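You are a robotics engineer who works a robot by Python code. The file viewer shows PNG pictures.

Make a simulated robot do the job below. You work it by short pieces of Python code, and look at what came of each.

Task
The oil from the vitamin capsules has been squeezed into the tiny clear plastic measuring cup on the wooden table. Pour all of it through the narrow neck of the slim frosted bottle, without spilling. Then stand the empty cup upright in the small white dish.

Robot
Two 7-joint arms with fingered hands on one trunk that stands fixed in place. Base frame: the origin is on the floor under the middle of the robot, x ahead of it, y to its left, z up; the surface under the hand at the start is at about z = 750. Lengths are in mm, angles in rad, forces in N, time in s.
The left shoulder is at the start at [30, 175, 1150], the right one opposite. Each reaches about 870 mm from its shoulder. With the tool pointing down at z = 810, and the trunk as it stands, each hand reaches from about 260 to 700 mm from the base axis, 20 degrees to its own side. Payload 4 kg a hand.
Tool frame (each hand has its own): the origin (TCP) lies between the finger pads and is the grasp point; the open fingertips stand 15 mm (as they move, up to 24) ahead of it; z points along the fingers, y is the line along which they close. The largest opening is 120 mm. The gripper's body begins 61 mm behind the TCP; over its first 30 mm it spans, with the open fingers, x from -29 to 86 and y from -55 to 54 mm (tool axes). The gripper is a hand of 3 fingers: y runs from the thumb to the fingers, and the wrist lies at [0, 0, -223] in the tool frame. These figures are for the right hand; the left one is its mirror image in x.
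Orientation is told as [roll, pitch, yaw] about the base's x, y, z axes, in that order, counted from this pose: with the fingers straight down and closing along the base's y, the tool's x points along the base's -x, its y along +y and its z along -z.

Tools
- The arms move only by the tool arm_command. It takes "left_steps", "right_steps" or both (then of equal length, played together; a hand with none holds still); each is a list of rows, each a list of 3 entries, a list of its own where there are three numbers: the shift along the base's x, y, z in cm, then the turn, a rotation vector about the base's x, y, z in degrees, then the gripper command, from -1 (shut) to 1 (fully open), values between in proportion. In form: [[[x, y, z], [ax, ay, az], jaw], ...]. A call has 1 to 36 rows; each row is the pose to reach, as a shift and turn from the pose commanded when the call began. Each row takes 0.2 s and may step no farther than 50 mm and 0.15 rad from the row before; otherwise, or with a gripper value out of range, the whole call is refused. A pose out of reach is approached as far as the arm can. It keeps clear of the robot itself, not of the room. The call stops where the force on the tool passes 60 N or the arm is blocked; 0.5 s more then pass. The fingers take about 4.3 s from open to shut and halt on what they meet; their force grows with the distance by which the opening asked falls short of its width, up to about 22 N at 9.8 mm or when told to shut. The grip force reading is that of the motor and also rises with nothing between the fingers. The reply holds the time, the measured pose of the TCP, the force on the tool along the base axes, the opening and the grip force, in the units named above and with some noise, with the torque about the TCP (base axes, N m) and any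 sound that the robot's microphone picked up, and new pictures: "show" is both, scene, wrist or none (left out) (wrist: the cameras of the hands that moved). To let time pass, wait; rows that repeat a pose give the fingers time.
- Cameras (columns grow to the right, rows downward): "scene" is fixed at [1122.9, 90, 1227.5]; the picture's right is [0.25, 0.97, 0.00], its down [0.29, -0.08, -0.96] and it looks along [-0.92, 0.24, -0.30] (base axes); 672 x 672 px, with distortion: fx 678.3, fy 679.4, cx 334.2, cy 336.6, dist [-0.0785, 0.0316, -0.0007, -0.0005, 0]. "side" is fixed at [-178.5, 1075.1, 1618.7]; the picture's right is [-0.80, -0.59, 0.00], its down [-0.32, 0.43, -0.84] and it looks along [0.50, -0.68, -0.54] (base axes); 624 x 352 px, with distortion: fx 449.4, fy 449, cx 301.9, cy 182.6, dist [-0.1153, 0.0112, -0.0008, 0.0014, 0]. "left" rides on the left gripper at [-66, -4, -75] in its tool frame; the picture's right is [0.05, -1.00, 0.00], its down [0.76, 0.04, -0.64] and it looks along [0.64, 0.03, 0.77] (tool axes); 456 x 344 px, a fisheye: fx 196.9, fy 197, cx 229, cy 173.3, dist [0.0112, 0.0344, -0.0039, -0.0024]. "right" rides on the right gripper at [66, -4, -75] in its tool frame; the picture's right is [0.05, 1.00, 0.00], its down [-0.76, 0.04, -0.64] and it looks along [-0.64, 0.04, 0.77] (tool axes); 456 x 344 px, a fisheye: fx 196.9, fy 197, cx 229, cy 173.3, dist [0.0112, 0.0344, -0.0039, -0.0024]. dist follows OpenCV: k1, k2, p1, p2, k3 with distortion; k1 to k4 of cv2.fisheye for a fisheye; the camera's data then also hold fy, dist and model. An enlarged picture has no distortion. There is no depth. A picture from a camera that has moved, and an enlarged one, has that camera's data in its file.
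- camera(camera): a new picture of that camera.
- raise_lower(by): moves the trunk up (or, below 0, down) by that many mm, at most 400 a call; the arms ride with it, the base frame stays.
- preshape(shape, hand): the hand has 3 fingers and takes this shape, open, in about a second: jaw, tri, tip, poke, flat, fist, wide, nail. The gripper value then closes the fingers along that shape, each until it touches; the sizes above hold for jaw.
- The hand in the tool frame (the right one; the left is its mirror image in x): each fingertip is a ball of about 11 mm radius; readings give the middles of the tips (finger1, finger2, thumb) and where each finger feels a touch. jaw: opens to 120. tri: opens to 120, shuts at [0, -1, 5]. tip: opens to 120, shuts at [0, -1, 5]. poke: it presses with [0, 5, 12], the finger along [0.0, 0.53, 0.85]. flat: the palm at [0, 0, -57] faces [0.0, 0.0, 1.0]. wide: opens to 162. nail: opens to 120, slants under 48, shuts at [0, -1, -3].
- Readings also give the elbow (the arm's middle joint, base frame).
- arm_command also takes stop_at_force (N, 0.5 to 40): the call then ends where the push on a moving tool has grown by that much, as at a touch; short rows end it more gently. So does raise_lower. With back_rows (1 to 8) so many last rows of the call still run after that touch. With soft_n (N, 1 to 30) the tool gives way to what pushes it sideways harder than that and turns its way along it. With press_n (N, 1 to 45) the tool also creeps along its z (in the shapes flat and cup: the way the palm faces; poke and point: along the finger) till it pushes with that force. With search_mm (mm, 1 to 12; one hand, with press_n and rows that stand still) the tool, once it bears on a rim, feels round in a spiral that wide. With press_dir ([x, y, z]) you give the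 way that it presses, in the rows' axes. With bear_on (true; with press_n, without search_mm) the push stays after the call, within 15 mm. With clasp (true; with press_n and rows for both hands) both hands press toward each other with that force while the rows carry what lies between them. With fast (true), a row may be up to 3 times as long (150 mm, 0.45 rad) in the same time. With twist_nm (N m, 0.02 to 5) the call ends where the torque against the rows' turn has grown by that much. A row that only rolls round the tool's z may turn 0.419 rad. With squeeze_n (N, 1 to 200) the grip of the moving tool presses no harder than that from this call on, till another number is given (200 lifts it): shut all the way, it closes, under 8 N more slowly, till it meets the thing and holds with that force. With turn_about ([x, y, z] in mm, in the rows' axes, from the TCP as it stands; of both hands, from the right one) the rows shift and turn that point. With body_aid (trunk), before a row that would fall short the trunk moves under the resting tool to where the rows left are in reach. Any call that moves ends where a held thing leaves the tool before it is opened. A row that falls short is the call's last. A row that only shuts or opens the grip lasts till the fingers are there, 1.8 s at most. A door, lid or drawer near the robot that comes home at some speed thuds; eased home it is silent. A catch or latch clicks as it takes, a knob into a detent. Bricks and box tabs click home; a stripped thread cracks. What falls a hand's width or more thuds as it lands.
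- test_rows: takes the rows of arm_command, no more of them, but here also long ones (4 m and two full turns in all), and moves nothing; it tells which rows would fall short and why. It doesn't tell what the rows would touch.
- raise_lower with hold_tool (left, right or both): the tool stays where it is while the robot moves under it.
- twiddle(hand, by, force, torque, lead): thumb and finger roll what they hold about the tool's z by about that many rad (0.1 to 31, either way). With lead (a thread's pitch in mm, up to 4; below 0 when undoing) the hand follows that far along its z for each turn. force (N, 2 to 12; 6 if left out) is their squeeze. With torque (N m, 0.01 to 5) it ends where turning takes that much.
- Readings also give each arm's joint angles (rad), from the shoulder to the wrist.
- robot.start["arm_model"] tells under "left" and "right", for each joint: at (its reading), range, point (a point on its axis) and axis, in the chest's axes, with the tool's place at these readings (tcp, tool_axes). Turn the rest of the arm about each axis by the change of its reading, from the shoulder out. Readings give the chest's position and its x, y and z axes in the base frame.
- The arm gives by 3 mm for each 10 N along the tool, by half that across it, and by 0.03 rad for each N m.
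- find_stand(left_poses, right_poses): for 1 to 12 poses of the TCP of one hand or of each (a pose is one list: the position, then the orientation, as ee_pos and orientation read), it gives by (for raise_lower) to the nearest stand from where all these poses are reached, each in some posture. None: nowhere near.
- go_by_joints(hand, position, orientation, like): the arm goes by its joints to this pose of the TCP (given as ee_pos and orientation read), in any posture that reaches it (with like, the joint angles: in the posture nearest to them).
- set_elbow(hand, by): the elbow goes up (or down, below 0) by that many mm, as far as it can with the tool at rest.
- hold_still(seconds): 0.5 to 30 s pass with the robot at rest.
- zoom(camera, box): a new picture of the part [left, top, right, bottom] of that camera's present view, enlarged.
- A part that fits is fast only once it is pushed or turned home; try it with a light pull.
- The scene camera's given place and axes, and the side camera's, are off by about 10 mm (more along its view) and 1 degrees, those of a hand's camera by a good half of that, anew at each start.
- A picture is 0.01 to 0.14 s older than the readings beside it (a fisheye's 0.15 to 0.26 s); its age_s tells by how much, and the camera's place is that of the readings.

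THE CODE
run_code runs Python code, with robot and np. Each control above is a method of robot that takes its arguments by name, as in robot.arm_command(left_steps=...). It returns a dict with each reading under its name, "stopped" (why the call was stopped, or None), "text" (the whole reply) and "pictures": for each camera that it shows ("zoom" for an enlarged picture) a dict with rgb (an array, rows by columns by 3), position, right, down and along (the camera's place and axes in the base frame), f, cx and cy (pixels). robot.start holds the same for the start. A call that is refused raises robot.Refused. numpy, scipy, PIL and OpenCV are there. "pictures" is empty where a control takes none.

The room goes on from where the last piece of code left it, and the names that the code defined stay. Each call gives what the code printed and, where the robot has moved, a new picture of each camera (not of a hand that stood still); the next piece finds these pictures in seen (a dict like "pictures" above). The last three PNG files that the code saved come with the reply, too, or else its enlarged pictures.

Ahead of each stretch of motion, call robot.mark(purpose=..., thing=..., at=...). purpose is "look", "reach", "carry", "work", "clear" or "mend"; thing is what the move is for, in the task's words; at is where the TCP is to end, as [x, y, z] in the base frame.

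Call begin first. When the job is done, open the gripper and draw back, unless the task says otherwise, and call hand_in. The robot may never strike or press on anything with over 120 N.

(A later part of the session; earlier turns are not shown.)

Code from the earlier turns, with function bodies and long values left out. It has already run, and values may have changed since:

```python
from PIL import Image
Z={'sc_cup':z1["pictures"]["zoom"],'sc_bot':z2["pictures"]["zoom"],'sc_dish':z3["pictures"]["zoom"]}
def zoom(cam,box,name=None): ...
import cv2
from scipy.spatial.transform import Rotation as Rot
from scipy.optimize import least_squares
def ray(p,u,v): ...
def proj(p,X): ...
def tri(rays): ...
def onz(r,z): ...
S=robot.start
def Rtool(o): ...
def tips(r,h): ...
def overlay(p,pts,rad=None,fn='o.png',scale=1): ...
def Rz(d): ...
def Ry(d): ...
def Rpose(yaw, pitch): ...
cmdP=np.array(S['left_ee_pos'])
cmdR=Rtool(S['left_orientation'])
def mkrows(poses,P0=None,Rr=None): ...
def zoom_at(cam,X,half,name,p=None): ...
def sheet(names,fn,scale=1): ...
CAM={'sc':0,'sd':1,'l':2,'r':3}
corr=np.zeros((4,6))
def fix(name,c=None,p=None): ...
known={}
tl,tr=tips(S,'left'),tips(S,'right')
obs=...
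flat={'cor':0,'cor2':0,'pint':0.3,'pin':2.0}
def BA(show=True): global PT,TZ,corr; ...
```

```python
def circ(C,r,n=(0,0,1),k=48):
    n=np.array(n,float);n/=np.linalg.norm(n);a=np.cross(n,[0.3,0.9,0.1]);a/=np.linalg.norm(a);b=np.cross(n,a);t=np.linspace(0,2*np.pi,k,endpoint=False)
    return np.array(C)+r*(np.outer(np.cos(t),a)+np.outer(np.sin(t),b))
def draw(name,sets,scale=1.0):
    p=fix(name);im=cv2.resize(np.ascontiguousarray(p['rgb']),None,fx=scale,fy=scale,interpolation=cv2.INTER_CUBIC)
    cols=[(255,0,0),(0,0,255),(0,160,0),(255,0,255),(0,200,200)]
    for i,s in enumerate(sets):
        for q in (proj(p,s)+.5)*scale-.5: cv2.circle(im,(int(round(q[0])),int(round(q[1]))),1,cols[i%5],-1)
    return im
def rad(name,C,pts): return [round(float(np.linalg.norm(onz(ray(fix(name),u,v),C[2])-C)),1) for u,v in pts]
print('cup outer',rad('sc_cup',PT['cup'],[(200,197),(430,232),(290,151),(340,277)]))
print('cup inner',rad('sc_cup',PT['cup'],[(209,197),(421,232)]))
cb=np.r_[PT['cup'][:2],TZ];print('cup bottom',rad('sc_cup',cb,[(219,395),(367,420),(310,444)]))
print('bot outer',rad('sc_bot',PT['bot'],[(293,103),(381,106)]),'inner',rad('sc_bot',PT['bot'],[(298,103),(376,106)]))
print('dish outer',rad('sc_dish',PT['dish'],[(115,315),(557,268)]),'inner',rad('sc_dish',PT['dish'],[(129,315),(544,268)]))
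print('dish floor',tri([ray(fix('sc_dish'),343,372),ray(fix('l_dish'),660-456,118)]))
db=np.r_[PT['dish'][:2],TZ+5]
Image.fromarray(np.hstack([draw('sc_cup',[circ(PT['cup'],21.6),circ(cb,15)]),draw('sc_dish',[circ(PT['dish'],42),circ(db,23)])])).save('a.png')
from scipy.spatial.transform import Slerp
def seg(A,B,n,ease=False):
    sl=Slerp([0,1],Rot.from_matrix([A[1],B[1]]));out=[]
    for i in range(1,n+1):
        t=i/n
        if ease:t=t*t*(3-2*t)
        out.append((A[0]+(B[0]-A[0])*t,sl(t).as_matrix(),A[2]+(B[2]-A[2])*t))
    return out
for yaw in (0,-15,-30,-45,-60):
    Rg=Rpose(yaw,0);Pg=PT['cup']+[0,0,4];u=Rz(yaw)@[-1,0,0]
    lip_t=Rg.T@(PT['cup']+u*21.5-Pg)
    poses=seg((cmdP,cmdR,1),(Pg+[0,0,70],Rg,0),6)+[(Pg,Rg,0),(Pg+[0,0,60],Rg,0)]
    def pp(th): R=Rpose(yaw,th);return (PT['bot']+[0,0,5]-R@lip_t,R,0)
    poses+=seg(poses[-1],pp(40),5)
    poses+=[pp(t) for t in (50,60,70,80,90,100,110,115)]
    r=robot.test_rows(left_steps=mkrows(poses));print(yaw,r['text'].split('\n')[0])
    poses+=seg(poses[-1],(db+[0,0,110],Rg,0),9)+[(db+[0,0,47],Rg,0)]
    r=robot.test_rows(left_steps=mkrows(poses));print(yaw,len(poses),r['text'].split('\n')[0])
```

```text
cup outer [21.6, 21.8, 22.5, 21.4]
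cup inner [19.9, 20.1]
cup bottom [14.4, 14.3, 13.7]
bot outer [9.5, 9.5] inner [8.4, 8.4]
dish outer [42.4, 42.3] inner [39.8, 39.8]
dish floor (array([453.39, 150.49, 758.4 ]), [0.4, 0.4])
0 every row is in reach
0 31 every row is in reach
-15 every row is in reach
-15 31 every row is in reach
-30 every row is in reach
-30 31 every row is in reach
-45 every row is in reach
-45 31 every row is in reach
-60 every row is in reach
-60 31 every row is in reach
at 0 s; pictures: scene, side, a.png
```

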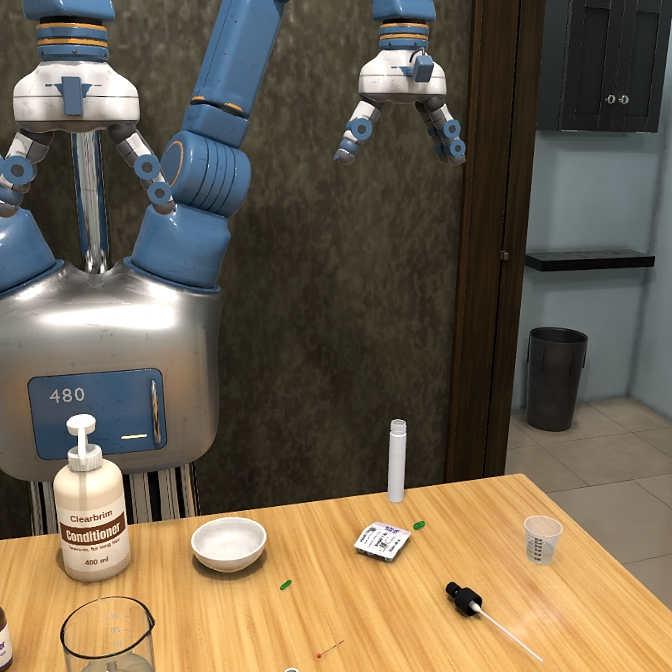

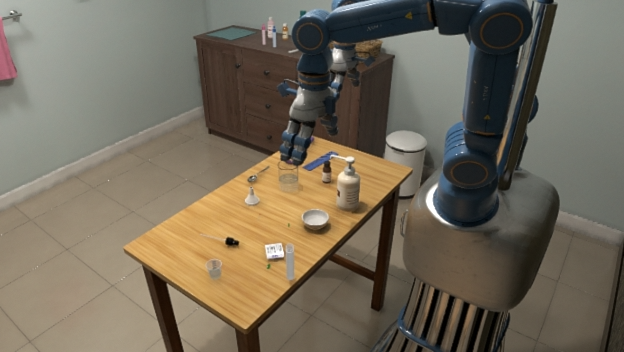

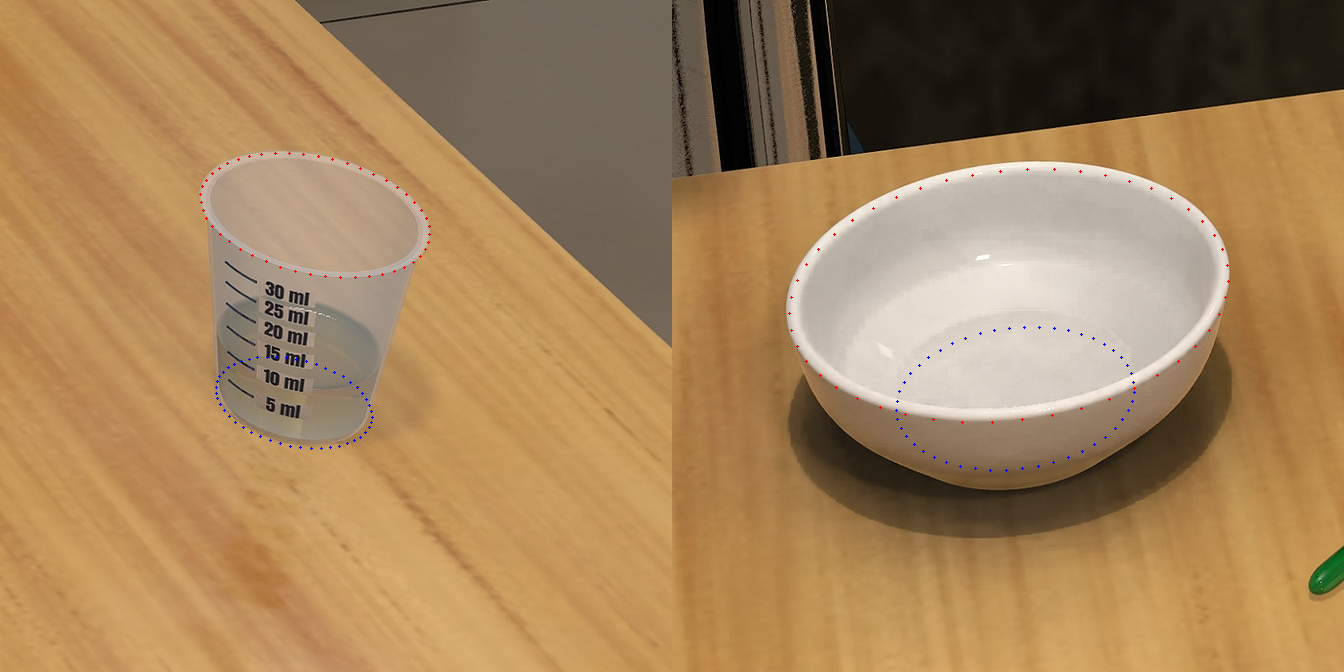

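```python
cmdJ=1.0
def go(poses,show='none',**kw):
    global cmdP,cmdR,cmdJ,last
    r=robot.arm_command(left_steps=mkrows(poses),show=show,**kw);last=r
    cmdP,cmdR,cmdJ=np.array(poses[-1][0],float),poses[-1][1],poses[-1][2]
    print('\n'.join(l for l in r['text'].split('\n') if not l.startswith('right')));print('stopped',r['stopped'],'| cmd',cmdP)
    return r
YAW=0
Rg=Rpose(YAW,0)
Ppre=PT['cup']+[0,0,60]
robot.mark(purpose='reach',thing='tiny clear plastic measuring cup',at=list(map(float,PT['cup']+[0,0,2])))
r=go(seg((cmdP,cmdR,1.0),(Ppre,Rg,0.0),15,ease=True))
Rpre=r
pl=robot.camera(camera='left')['pictures']['left']
zoom_at('left',PT['cup']-[0,0,10],50,'l_cup',pl);zoom_at('scene',Ppre-[0,0,35],75,'sc_pre');zoom_at('side',Ppre-[0,0,35],52,'sd_pre')
T=tips(r,'left')
def ball(name,X,r=11): return circ(X,r,X-fix(name)['position'],32)
def dd(n,s): return draw(n,[circ(PT['cup'],21.7),circ(cb,14.3)]+[ball(n,t) for t in T],s)
Image.fromarray(dd('l_cup',2)).save('a.png');Image.fromarray(dd('sc_pre',1.5)).save('b.png');Image.fromarray(dd('sd_pre',2)).save('c.png')
```

```text
clock: 3.5
left_ee_pos: [539.2, 497.2, 850.4]
left_orientation: [-0.002, 0.002, -0.001]
left_contact_force: [0.1, -1.3, -0.4]
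left_ft_torque: [0.02, 0.0, -0.02]
left_opening: 57.8
left_gripper_force: 0.1
left_shape: jaw
left_fingertips: [[-15.5, 39.4, 4.7], [15.1, 38.3, 5.1], [0.2, -40.5, 3.1]]
left_joint angles: [0.518, 1.08, -0.136, 0.895, -0.208, 0.988, 1.098]
left_elbow: [298.0, 369.9, 1213.6]
left joints allow a turn about the tool's z of: [4.363, -2.094]
trunk travel left (down, up): [-211.0, 329.0]
chest position: [1.9, -0.4, 1148.9]
chest axes: [[1.0, 0.0003, -0.0004], [-0.0003, 1.0, 0.0], [0.0004, 0.0, 1.0]]
stopped None | cmd [539.88 498.08 850.41]
l_cup {'f': 793.6, 'cx': 232.6, 'cy': 477.4, 'rgb': (456, 456, 3)}
sc_pre {'f': 2915.0, 'cx': -608.4, 'cy': -418.1, 'rgb': (672, 672, 3)}
sd_pre {'f': 2621.0, 'cx': 839.0, 'cy': -265.7, 'rgb': (350, 624, 3)}
at 4 s; pictures: scene, left, side, a.png, b.png, c.png
```

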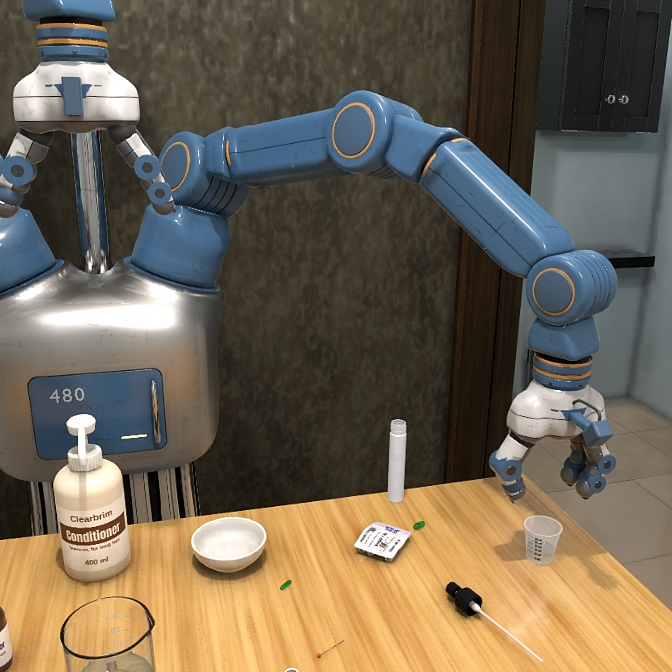

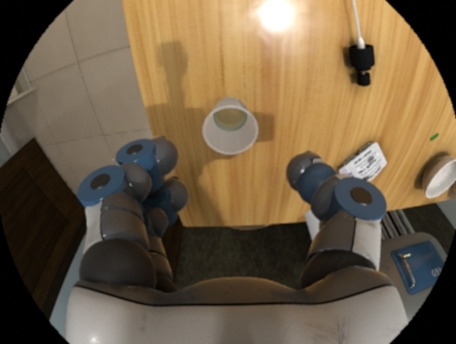

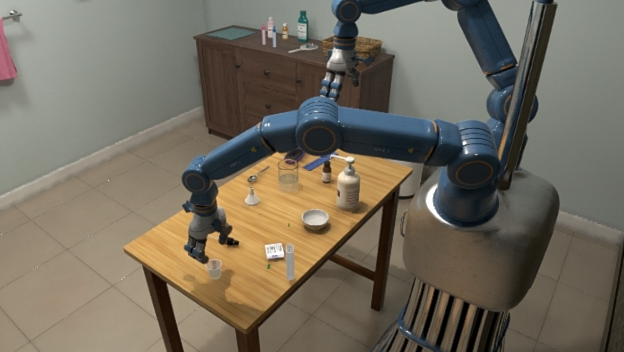

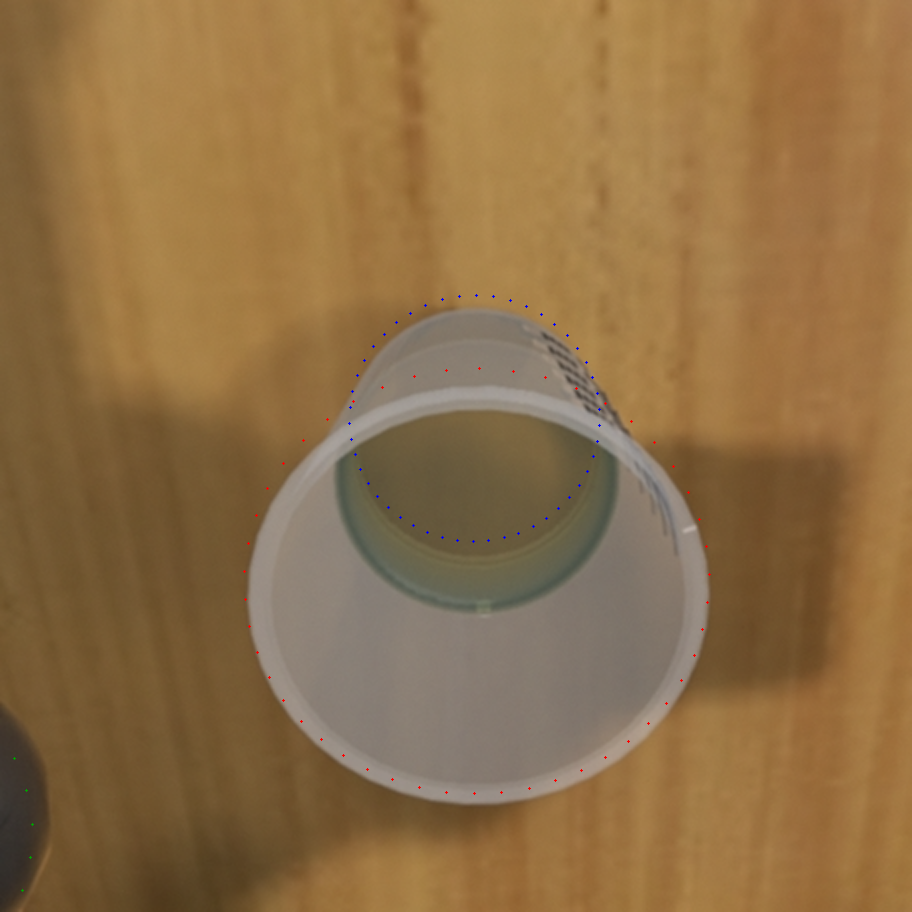

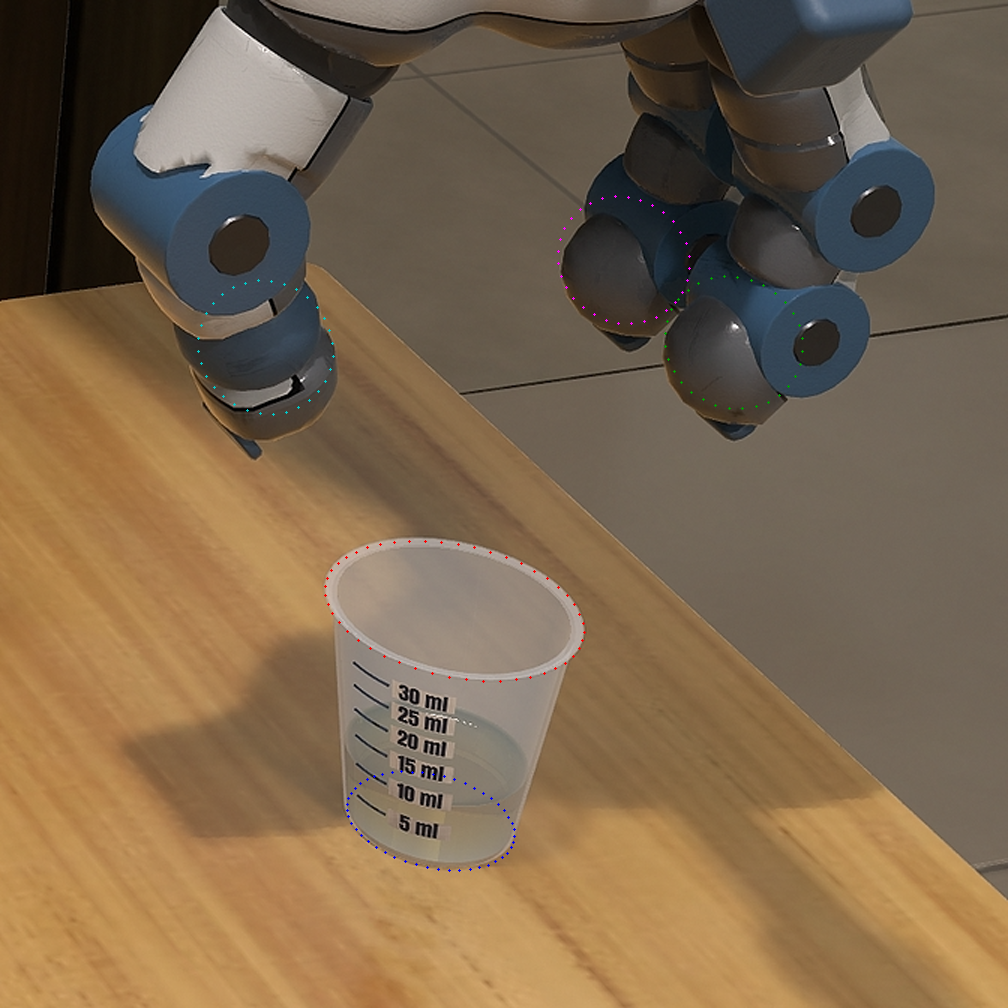

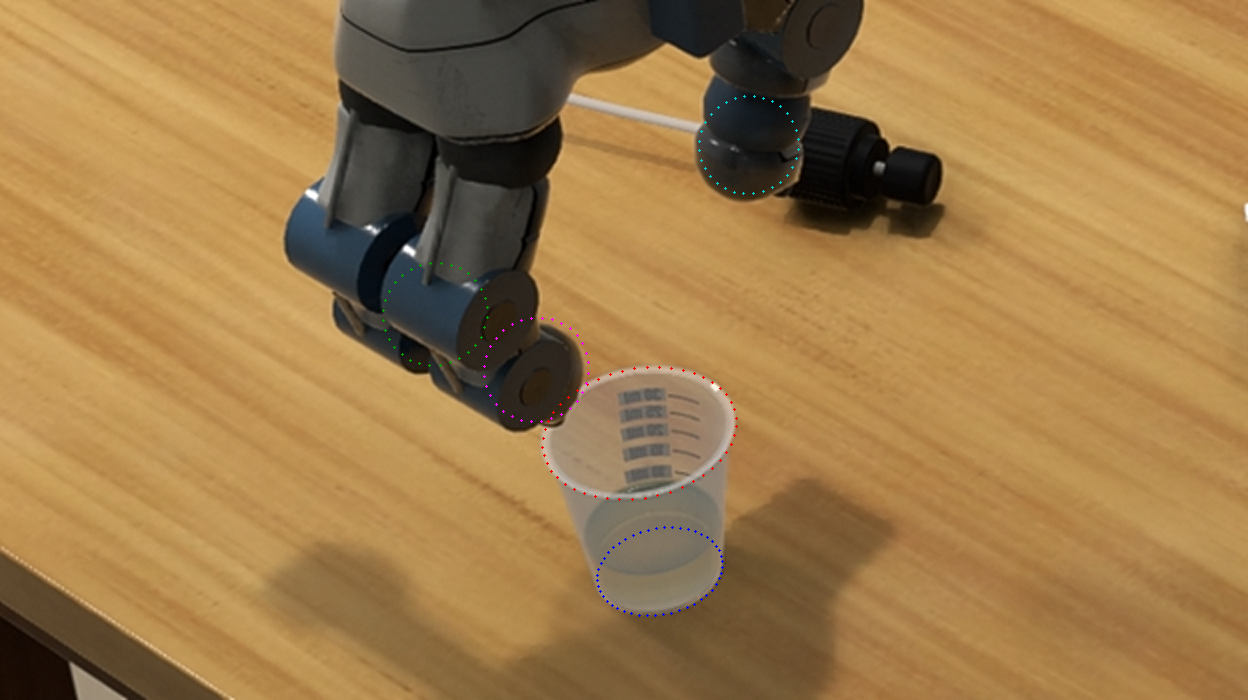

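```python
zoom('left',[120,125,210,215],'l_f');zoom('left',[270,130,350,210],'l_t')
Image.fromarray(np.hstack([dd('l_f',1.5),dd('l_t',1.5)])).save('a.png')
zoom_at('left',PT['cap2'],16,'l_cap2',pl);zoom_at('left',PT['pin'],20,'l_pin',pl);zoom('left',[335,130,395,190],'l_blis')
sheet(['l_cap2','l_pin','l_blis'],'b.png')
zoom('scene',[340,495,440,595],'sc_blis');sheet(['sc_blis','sd_bot'],'c.png')
```

```text
l_f {'f': 861.7, 'cx': 539.0, 'cy': 244.9, 'rgb': (456, 456, 3)}
l_t {'f': 915.2, 'cx': -193.6, 'cy': 246.0, 'rgb': (456, 456, 3)}
l_cap2 {'f': 806.9, 'cx': -1099.9, 'cy': 495.3, 'rgb': (456, 456, 3)}
l_pin {'f': 330.0, 'cx': -251.8, 'cy': 707.4, 'rgb': (456, 456, 3)}
l_blis {'f': 894.8, 'cx': -531.2, 'cy': 307.7, 'rgb': (456, 456, 3)}
sc_blis {'f': 4440.6, 'cx': -34.3, 'cy': -1040.3, 'rgb': (672, 672, 3)}
at 4 s; pictures: a.png, b.png, c.png
```

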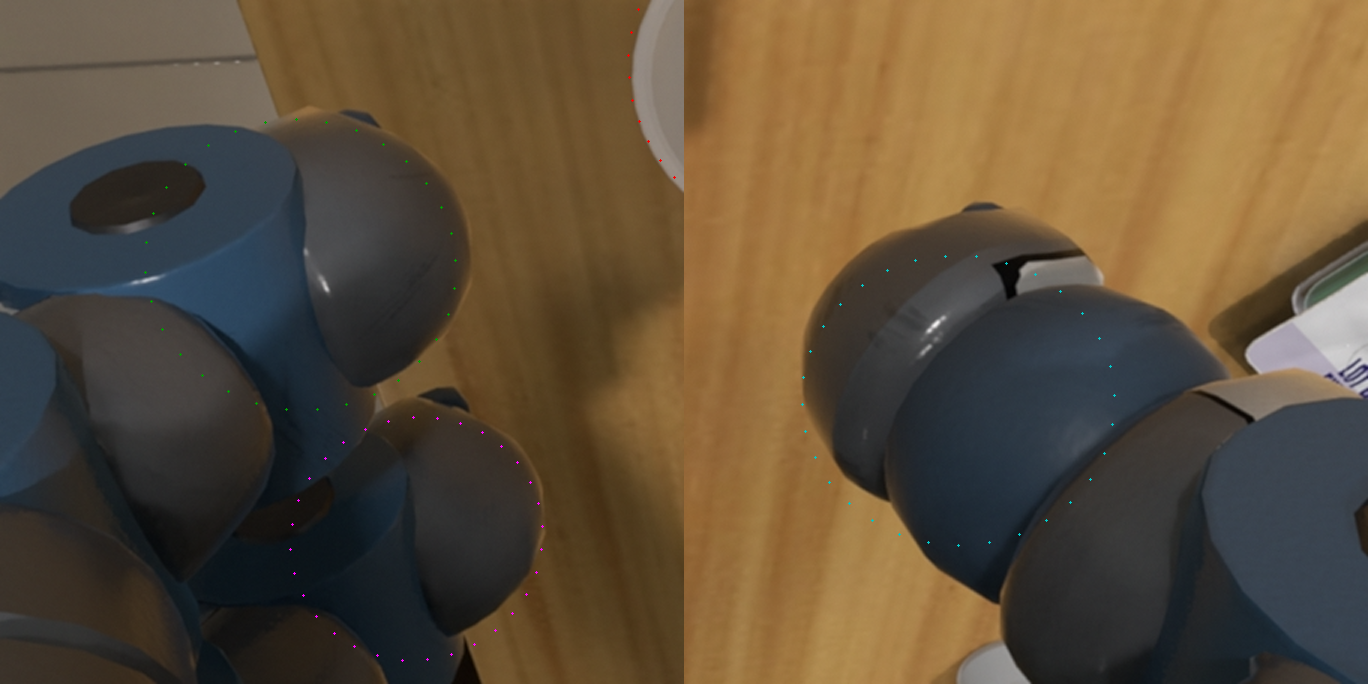

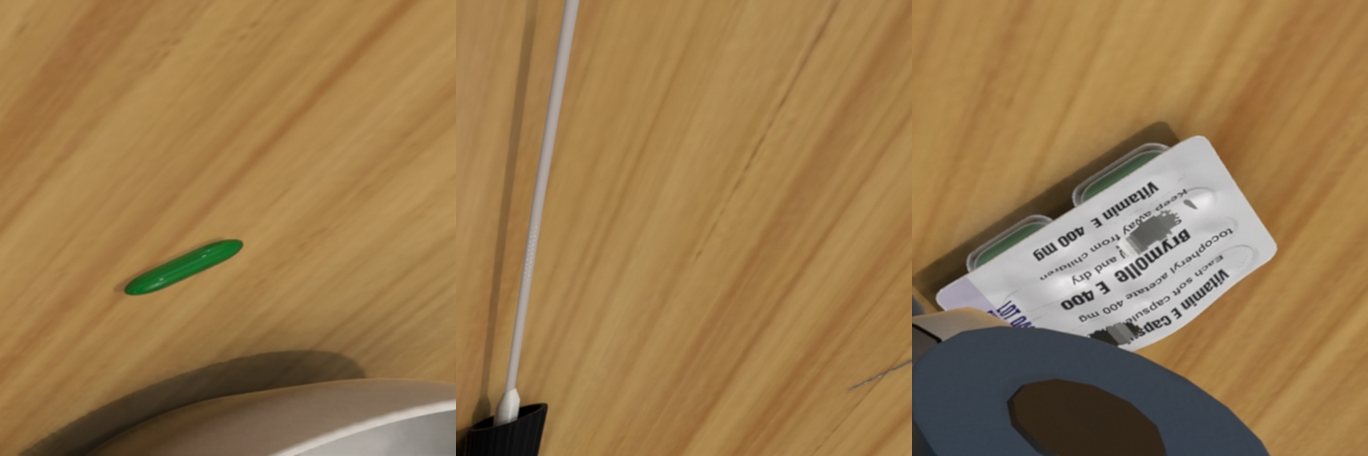

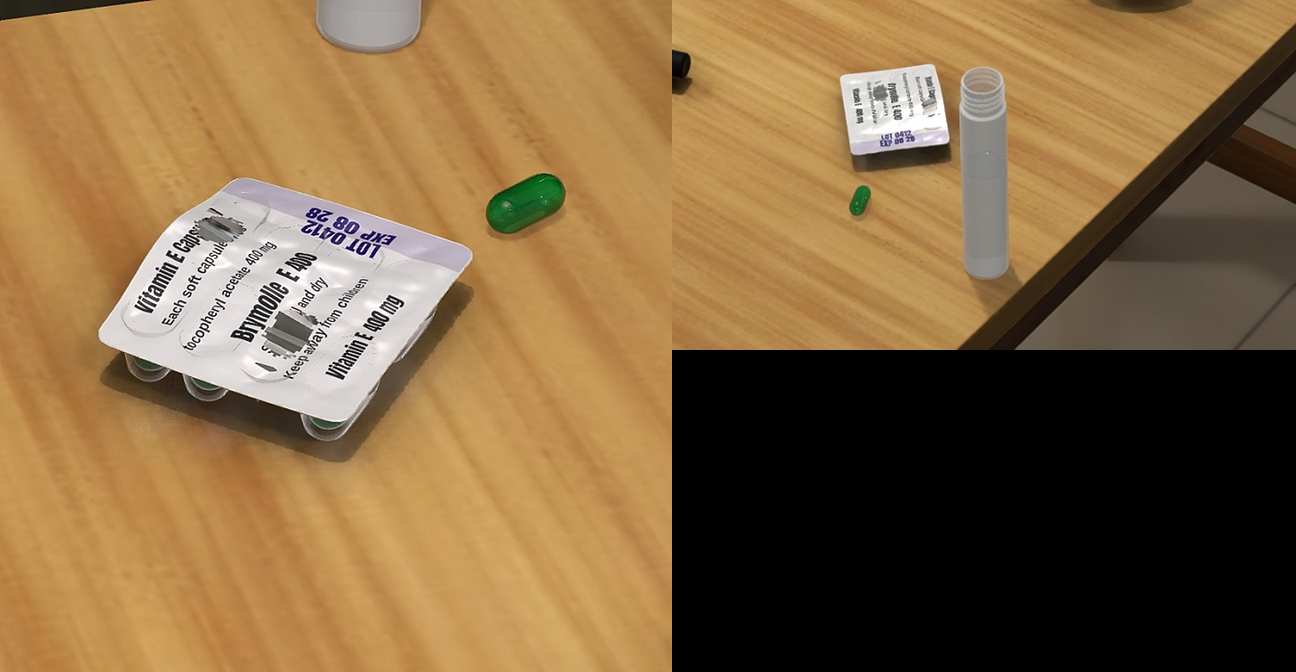

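```python
def fitcirc(name,pts,z):
    Q=np.array([onz(ray(fix(name),u,v),z)[:2] for u,v in pts])
    s=least_squares(lambda x:np.linalg.norm(Q-x[:2],axis=1)-x[2],np.r_[Q.mean(0),10]);return s.x
c=fitcirc('l_cup',np.array([(249,595),(709,590),(478,386),(478,804)])/2-.25,PT['cup'][2]);print(c)
u,v=proj(fix('l_cup'),np.r_[c[:2],PT['cup'][2]])[0]
obs+=[('cup','l_cup',u,v),('cap2','l_cap2',182,268),('pint','l_pin',848-456,390),
('b1','l_blis',1204-912,133),('b1','sc_blis',349,425),('b1','sd_bot',839-672,75),
('b2','l_blis',1280-912,252),('b2','sc_blis',94,342),('b2','sd_bot',935-672,63),
('b3','l_blis',930-912,294),('b3','sc_blis',477,249),('b3','sd_bot',851-672,155),
('b4','sc_blis',237,175),('b4','sd_bot',950-672,143),('b4','l_bot',331,41)]
for i in range(3): known['M%d'%i]=T[i]
obs+=[('M0','sc_pre',734/1.5,355/1.5),('M1','sc_pre',628/1.5,272/1.5),('M2','sc_pre',268/1.5,366/1.5),('M2','sd_pre',748/2,149/2),('M1','sd_pre',532/2,376/2),
('M0','l_f',310/1.5,254/1.5),('M1','l_f',418/1.5,522/1.5),('M2','l_t',(958-684)/1.5,372/1.5)]
BA()
print(fitcirc('l_cup',np.array([(249,595),(709,590),(478,386),(478,804)])/2-.25,PT['cup'][2]))
print('cup outer',rad('sc_cup',PT['cup'],[(200,197),(430,232)]))
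```

```text
[538.46 497.9   21.6 ]
cost 26.373048258578457 table 749.2354617267632 0.6791672801580728
[[-0.08  0.24 -0.3   2.94  2.67  4.93]
 [-0.06 -0.17  0.02  3.8   1.33 10.44]
 [ 0.29  0.01 -0.06 -1.36 -2.19 -4.12]
 [ 0.51  0.17 -0.04 -1.45  1.81 -7.7 ]]
b1 [508.05 327.08 759.42] [0.76 0.56 0.67]
b2 [474.58 291.64 759.41] [0.83 0.56 0.67]
b3 [464.8  368.19 758.66] [0.75 0.53 0.65]
b4 [431.17 332.99 759.29] [0.84 0.58 0.7 ]
bot [372.31 380.61 861.35] [0.73 0.56 0.57]
cap1 [444.84 385.35 753.56] [0.78 0.59 0.69]
cap2 [514.93 203.94 752.  ] [0.94 0.6  0.73]
cor [350.86 582.44 749.15] [0.79 0.76 0.67]
cor2 [ 351.09 -350.39  749.23] [2.21 2.22 0.79]
cup [538.83 498.06 792.44] [0.63 0.52 0.65]
dish [451.76 150.98 778.11] [1.05 0.61 0.73]
fun [693.9  174.37 805.65] [1.02 0.79 0.81]
pin [624.58 214.11 751.22] [0.95 0.69 0.71]
pint [608.86 243.47 749.64] [0.88 0.65 0.69]
[('dish', 'r_dish', 2.3), ('R2', 'sc_rh', 2.1)]
[538.39 497.99  21.63]
cup outer [21.5, 21.8]
at 4 s; pictures: none, as the robot has not moved
```

```python
Pg=np.array([539.2,497.7,788.5])
r=go(seg((cmdP,cmdR,cmdJ),(Pg,Rg,-0.1),5,ease=True))
pl=robot.camera(camera='left')['pictures']['left']
T=tips(r,'left');cb=np.r_[PT['cup'][:2],TZ]
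zoom_at('left',PT['cup'],90,'l_g',pl);zoom_at('scene',PT['cup'],60,'sc_g')
Image.fromarray(dd('l_g',2)).save('a.png');Image.fromarray(dd('sc_g',1.3)).save('b.png')
print(T-PT['cup'],np.linalg.norm((T-PT['cup'])[:,:2],axis=1))
```

```text
clock: 4.9
left_ee_pos: [539.2, 498.2, 788.4]
left_orientation: [-0.002, 0.0, -0.001]
left_contact_force: [0.5, 0.5, 1.2]
left_ft_torque: [0.0, 0.0, 0.01]
left_opening: 54.6
left_gripper_force: 0.0
left_shape: jaw
left_fingertips: [[-14.9, 37.5, 5.3], [14.5, 38.4, 4.6], [-0.3, -38.9, 3.3]]
left_joint angles: [0.552, 1.222, -0.138, 0.796, -0.199, 0.941, 1.087]
left_elbow: [303.6, 366.7, 1164.6]
left joints allow a turn about the tool's z of: [4.363, -2.094]
trunk travel left (down, up): [-211.0, 329.0]
chest position: [2.0, -0.4, 1148.9]
chest axes: [[1.0, 0.0003, -0.0005], [-0.0003, 1.0, -0.0001], [0.0005, 0.0001, 1.0]]
stopped None | cmd [539.2 497.7 788.5]
l_g {'f': 427.6, 'cx': 230.7, 'cy': 205.7, 'rgb': (456, 456, 3)}
sc_g {'f': 3640.2, 'cx': -831.6, 'cy': -697.2, 'rgb': (672, 672, 3)}
[[ 15.31  37.62  -9.41]
 [-14.09  38.55  -8.71]
 [  0.63 -38.77  -7.26]] [40.61 41.04 38.77]
at 5 s; pictures: scene, left, side, a.png, b.png
```

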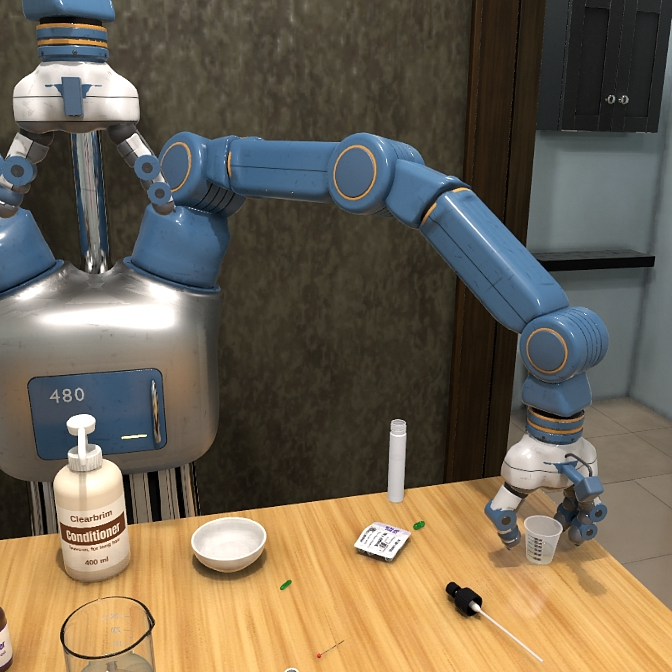

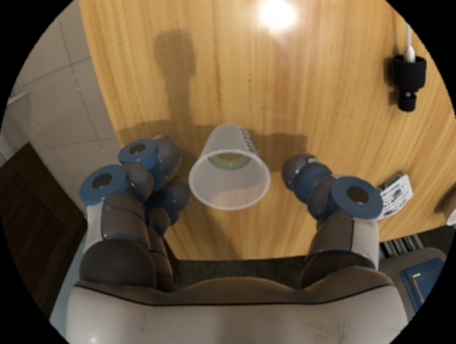

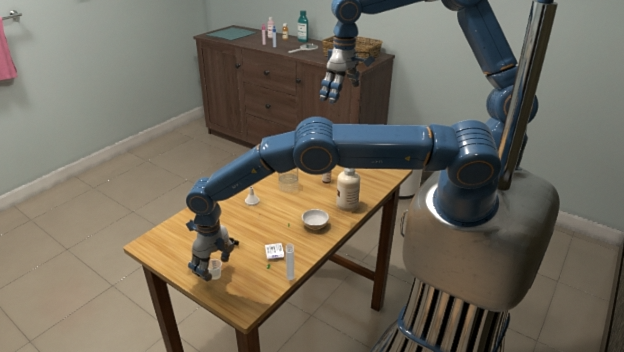

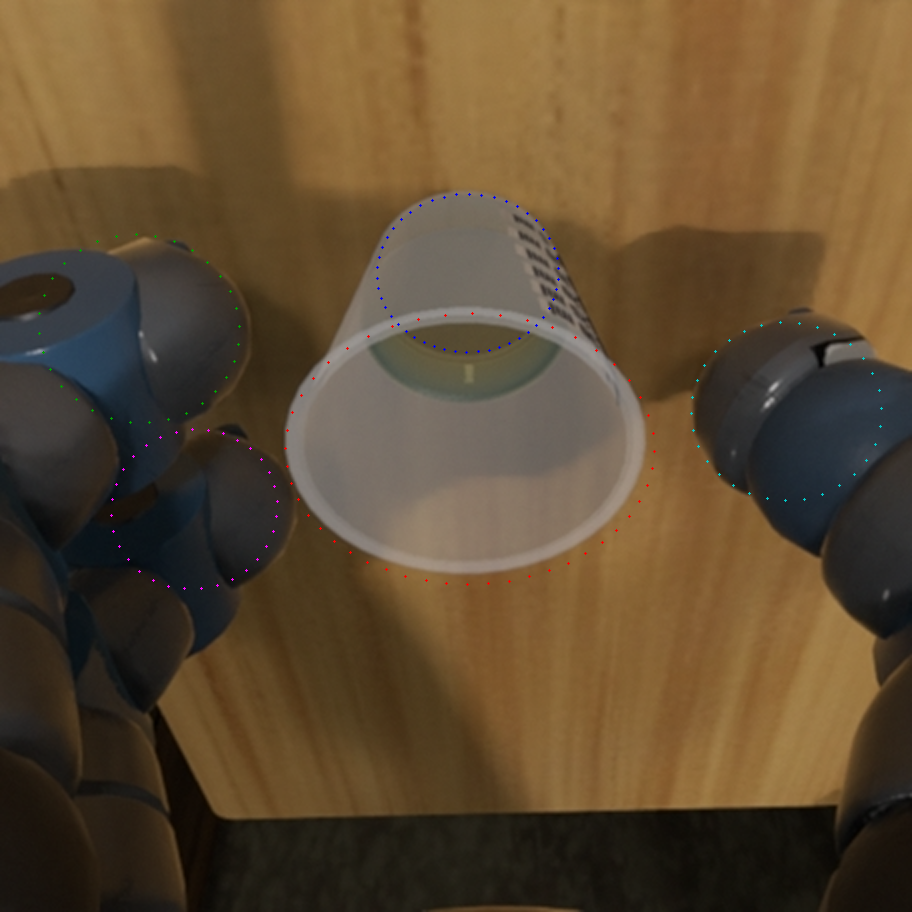

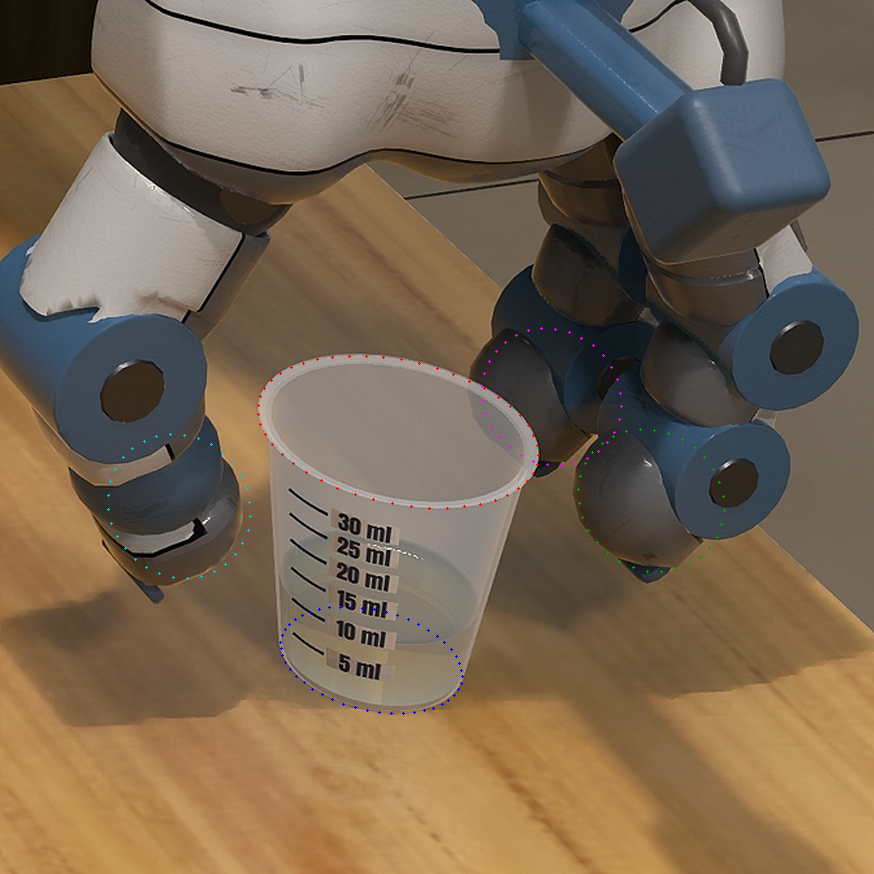

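```python
r=go([(cmdP,cmdR,-1.0)],squeeze_n=5)
T=tips(r,'left')
zoom('left',[150,95,310,255],'l_g2');zoom_at('scene',PT['cup'],60,'sc_g2');zoom_at('side',PT['cup'],52,'sd_g2')
Image.fromarray(dd('l_g2',2)).save('a.png');Image.fromarray(dd('sc_g2',1.3)).save('b.png');Image.fromarray(dd('sd_g2',2)).save('c.png')
print(T-PT['cup'],np.linalg.norm((T-PT['cup'])[:,:2],axis=1))
```

```text
clock: 6.5
left_ee_pos: [539.1, 498.0, 788.5]
left_orientation: [-0.002, 0.0, -0.001]
left_contact_force: [-1.0, 0.2, 0.0]
left_mean force: [-0.25, 0.1, 0.02]
left_ft_torque: [0.03, 0.0, -0.02]
left_opening: 32.1
left_gripper_force: 4.9
left_shape: jaw
left_fingertips: [[-15.8, 26.4, 5.1], [15.0, 27.0, 5.2], [-0.2, -27.0, 3.8]]
left_touch: [[-11.9, 19.1, 3.3], [11.3, 19.5, 2.7], [0.2, -17.8, 2.5]]
left_joint angles: [0.552, 1.22, -0.138, 0.798, -0.199, 0.939, 1.087]
left_elbow: [303.6, 366.7, 1164.6]
left joints allow a turn about the tool's z of: [4.363, -2.094]
trunk travel left (down, up): [-211.0, 329.0]
chest position: [2.0, -0.4, 1148.9]
chest axes: [[1.0, 0.0002, -0.0004], [-0.0002, 1.0, 0.0], [0.0004, 0.0001, 1.0]]
stopped None | cmd [539.2 497.7 788.5]
l_g2 {'f': 501.3, 'cx': 224.7, 'cy': 222.5, 'rgb': (456, 456, 3)}
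sc_g2 {'f': 3640.2, 'cx': -831.6, 'cy': -697.2, 'rgb': (672, 672, 3)}
sd_g2 {'f': 2617.0, 'cx': 832.7, 'cy': -306.5, 'rgb': (350, 624, 3)}
[[ 16.1   26.31  -9.09]
 [-14.7   26.95  -9.19]
 [  0.45 -27.07  -7.68]] [30.85 30.69 27.07]
at 7 s; pictures: scene, left, side, a.png, b.png, c.png
```

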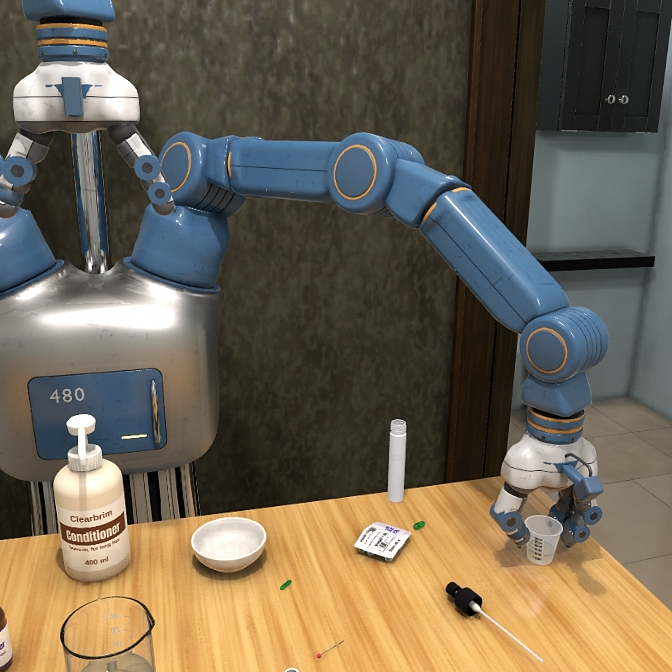

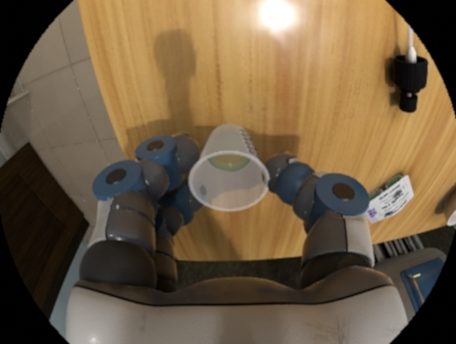

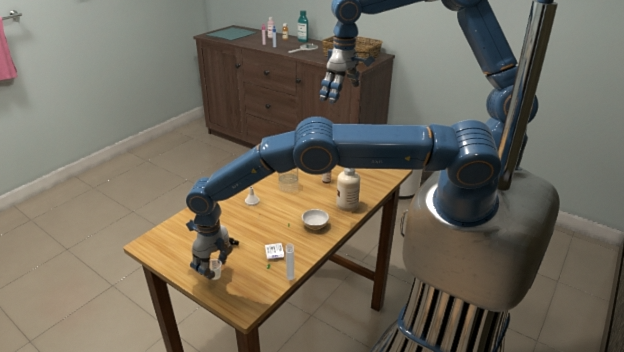

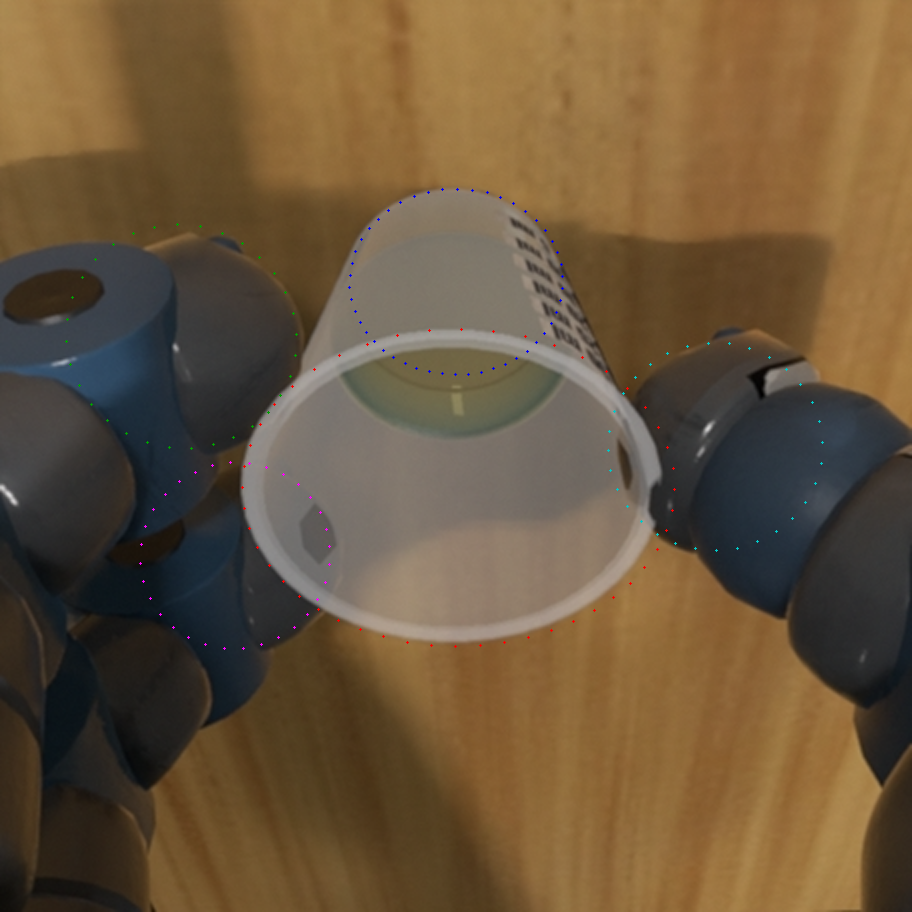

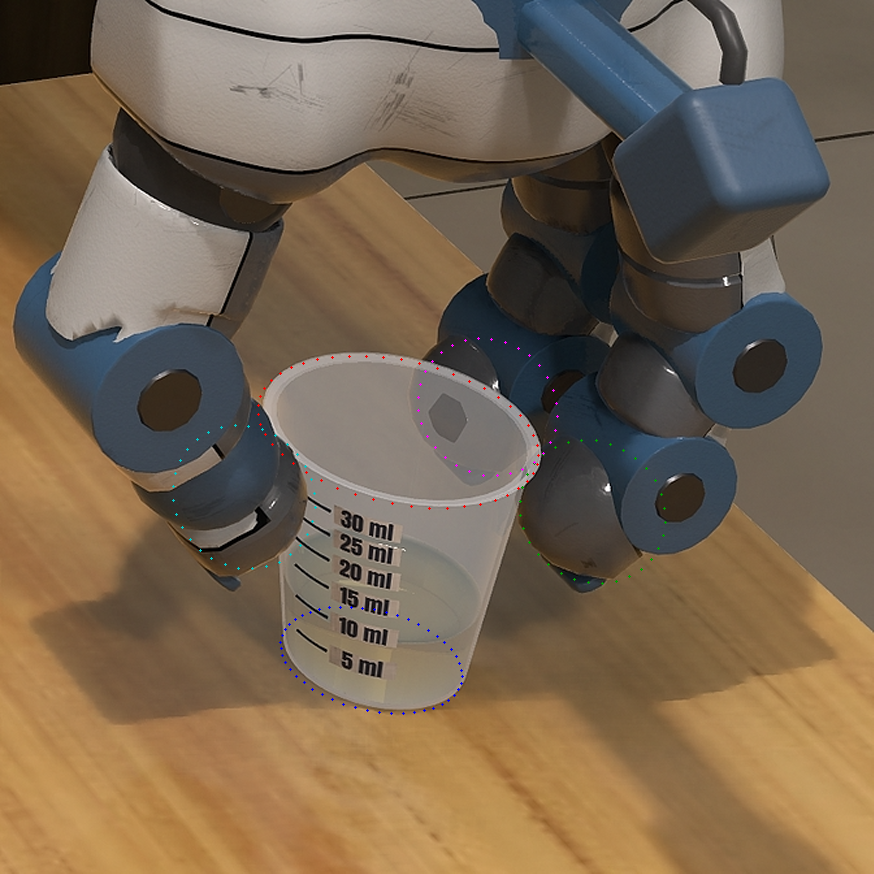

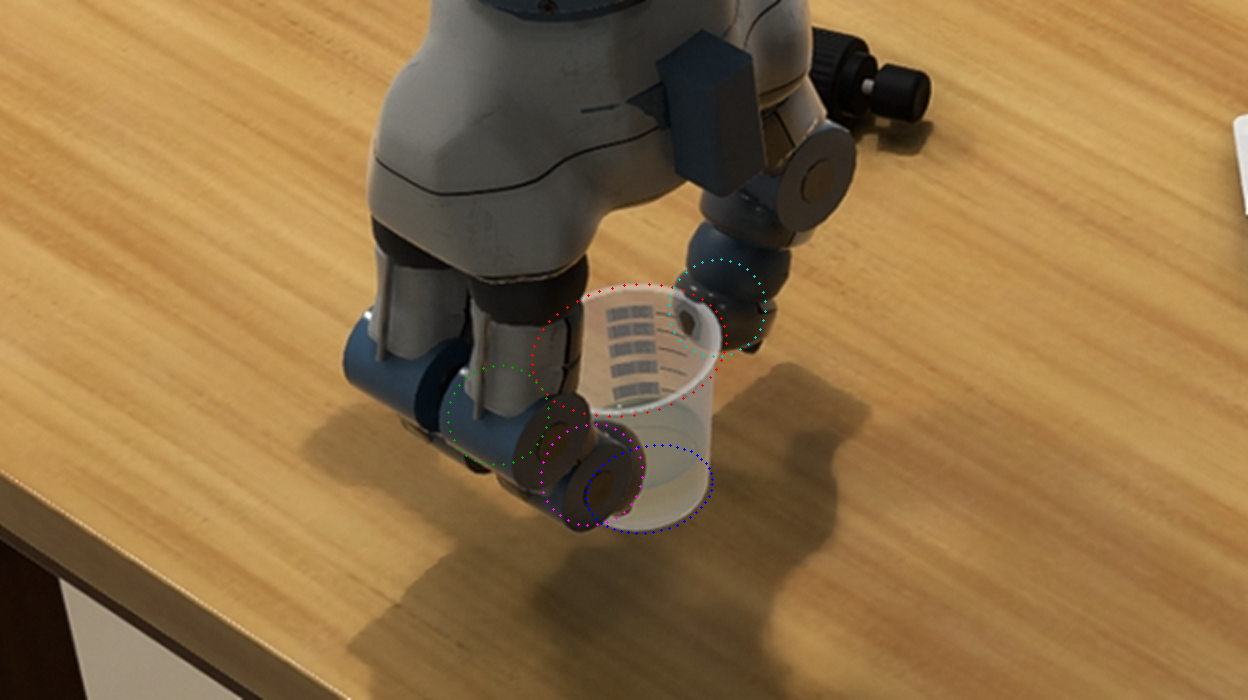

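```python
H=42.;rb,rt=13.7,20.
g=np.mgrid[-20:20:.4,-20:20:.4,0.2:H:.4].reshape(3,-1).T;g=g[np.hypot(g[:,0],g[:,1])<rb+(rt-rb)*g[:,2]/H]
def vol(th):
    t=np.radians(th);up=np.array([-np.sin(t),0,np.cos(t)]);return ((g-[rt,0,H])@up<0).sum()*.064/1000
print({t:round(vol(t),1) for t in (0,40,45,50,52,55,58,60,65,70,75,78,80,82)})
lip_t=np.array([21.5,0.8,-4.3]);B=PT['bot'].copy()
def pp(th,dx,dz,dy=0):
    R=Rpose(YAW,th);return (B+[dx,dy,dz]-R@lip_t,R,-1.0)
cup_pts=np.vstack([circ([0,.8,-4.3+h],(21.7 if h==0 else 20.6-6.3*h/43),k=72) for h in np.arange(0,43.1,1)])
sph=[((sx,y,z),r_) for sx in(-15,15) for (y,z,r_) in ((27,5,12),(37,2,17),(42,-10,12),(47,-22,18),(38,-45,13))]+[((0,-27,4),13),((0,-35,-6),13),((0,-45,-22),19),((0,-35,-45),15),((40,0,-90),22),((15,0,-72),18),((15,35,-72),18),((15,-35,-72),18)]
def dbot(X):
    X=np.atleast_2d(X);rr=np.linalg.norm(X[:,:2]-B[:2],axis=1)
    return np.min([np.hypot(np.maximum(rr-r_,0),np.maximum(X[:,2]-B[2]+d_,0)) for r_,d_ in((9.5,0),(10.3,2),(11.2,13))],0)
def clear(P,R): return round(float(dbot(P+cup_pts@R.T).min()),1),round(float(min(dbot(P+R@np.array(c))[0]-r_ for c,r_ in sph)),1)
def bez(Ps,t): return (1-t)**3*Ps[0]+3*(1-t)**2*t*Ps[1]+3*(1-t)*t*t*Ps[2]+t**3*Ps[3]
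sm=lambda t:t*t*(3-2*t)
E=pp(38,6,13)
Ps=[cmdP,cmdP+[0,0,90],E[0]+[75,0,15],E[0]];N=18
carry=[(bez(Ps,sm(i/N)),Rpose(YAW,38*sm(np.clip((i/N-.35)/.65,0,1))),-1.0) for i in range(1,N+1)]
for p in carry: print(p[0],clear(p[0],p[1]))
print([(t,clear(*pp(t,3,6)[:2])) for t in (45,50,55,60,70,80,90,100,110,115)])
print(robot.test_rows(left_steps=mkrows(carry+[pp(t,3,6) for t in range(45,126,5)]))['text'])
```

```text
{0: np.float64(37.9), 40: np.float64(20.3), 45: np.float64(17.5), 50: np.float64(14.5), 52: np.float64(13.2), 55: np.float64(11.2), 58: np.float64(9.4), 60: np.float64(8.2), 65: np.float64(5.4), 70: np.float64(3.1), 75: np.float64(1.3), 78: np.float64(0.5), 80: np.float64(0.1), 82: np.float64(0.0)}
[539.18 497.67 790.89] (171.4, 141.8)
[538.97 497.29 797.52] (171.0, 142.3)
[538.13 495.86 807.37] (169.5, 142.8)
[536.15 492.54 819.33] (166.0, 142.4)
[532.51 486.7  832.25] (159.7, 139.9)
[526.83 478.04 845.11] (150.2, 134.1)
[518.92 466.7  857.03] (138.1, 124.2)
[508.79 453.29 867.37] (123.4, 112.6)
[496.68 438.75 875.72] (107.0, 100.1)
[483.01 424.21 881.9 ] (90.1, 87.5)
[468.38 410.8  885.95] (73.3, 75.6)
[453.48 399.47 888.08] (57.4, 62.7)
[439.02 390.81 888.65] (43.0, 47.1)
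[425.76 384.96 888.1 ] (30.8, 33.9)
[414.4  381.65 886.93] (21.4, 23.7)
[405.58 380.21 885.61] (14.2, 16.7)
[399.9  379.83 884.59] (9.5, 12.9)
[397.9  379.81 884.2 ] (7.9, 11.7)
[(45, (1.9, 8.4)), (50, (2.6, 8.8)), (55, (3.4, 9.1)), (60, (4.1, 9.5)), (70, (5.5, 10.1)), (80, (5.8, 10.6)), (90, (5.8, 11.1)), (100, (5.8, 11.6)), (110, (5.8, 11.9)), (115, (5.8, 12.0))]
every row is in reach
left fingertips at the last pose, as now bent (base frame): [[361.0, 407.0, 905.0], [378.0, 407.0, 879.0], [368.0, 353.0, 890.0]]
at 7 s; pictures: scene, side
```

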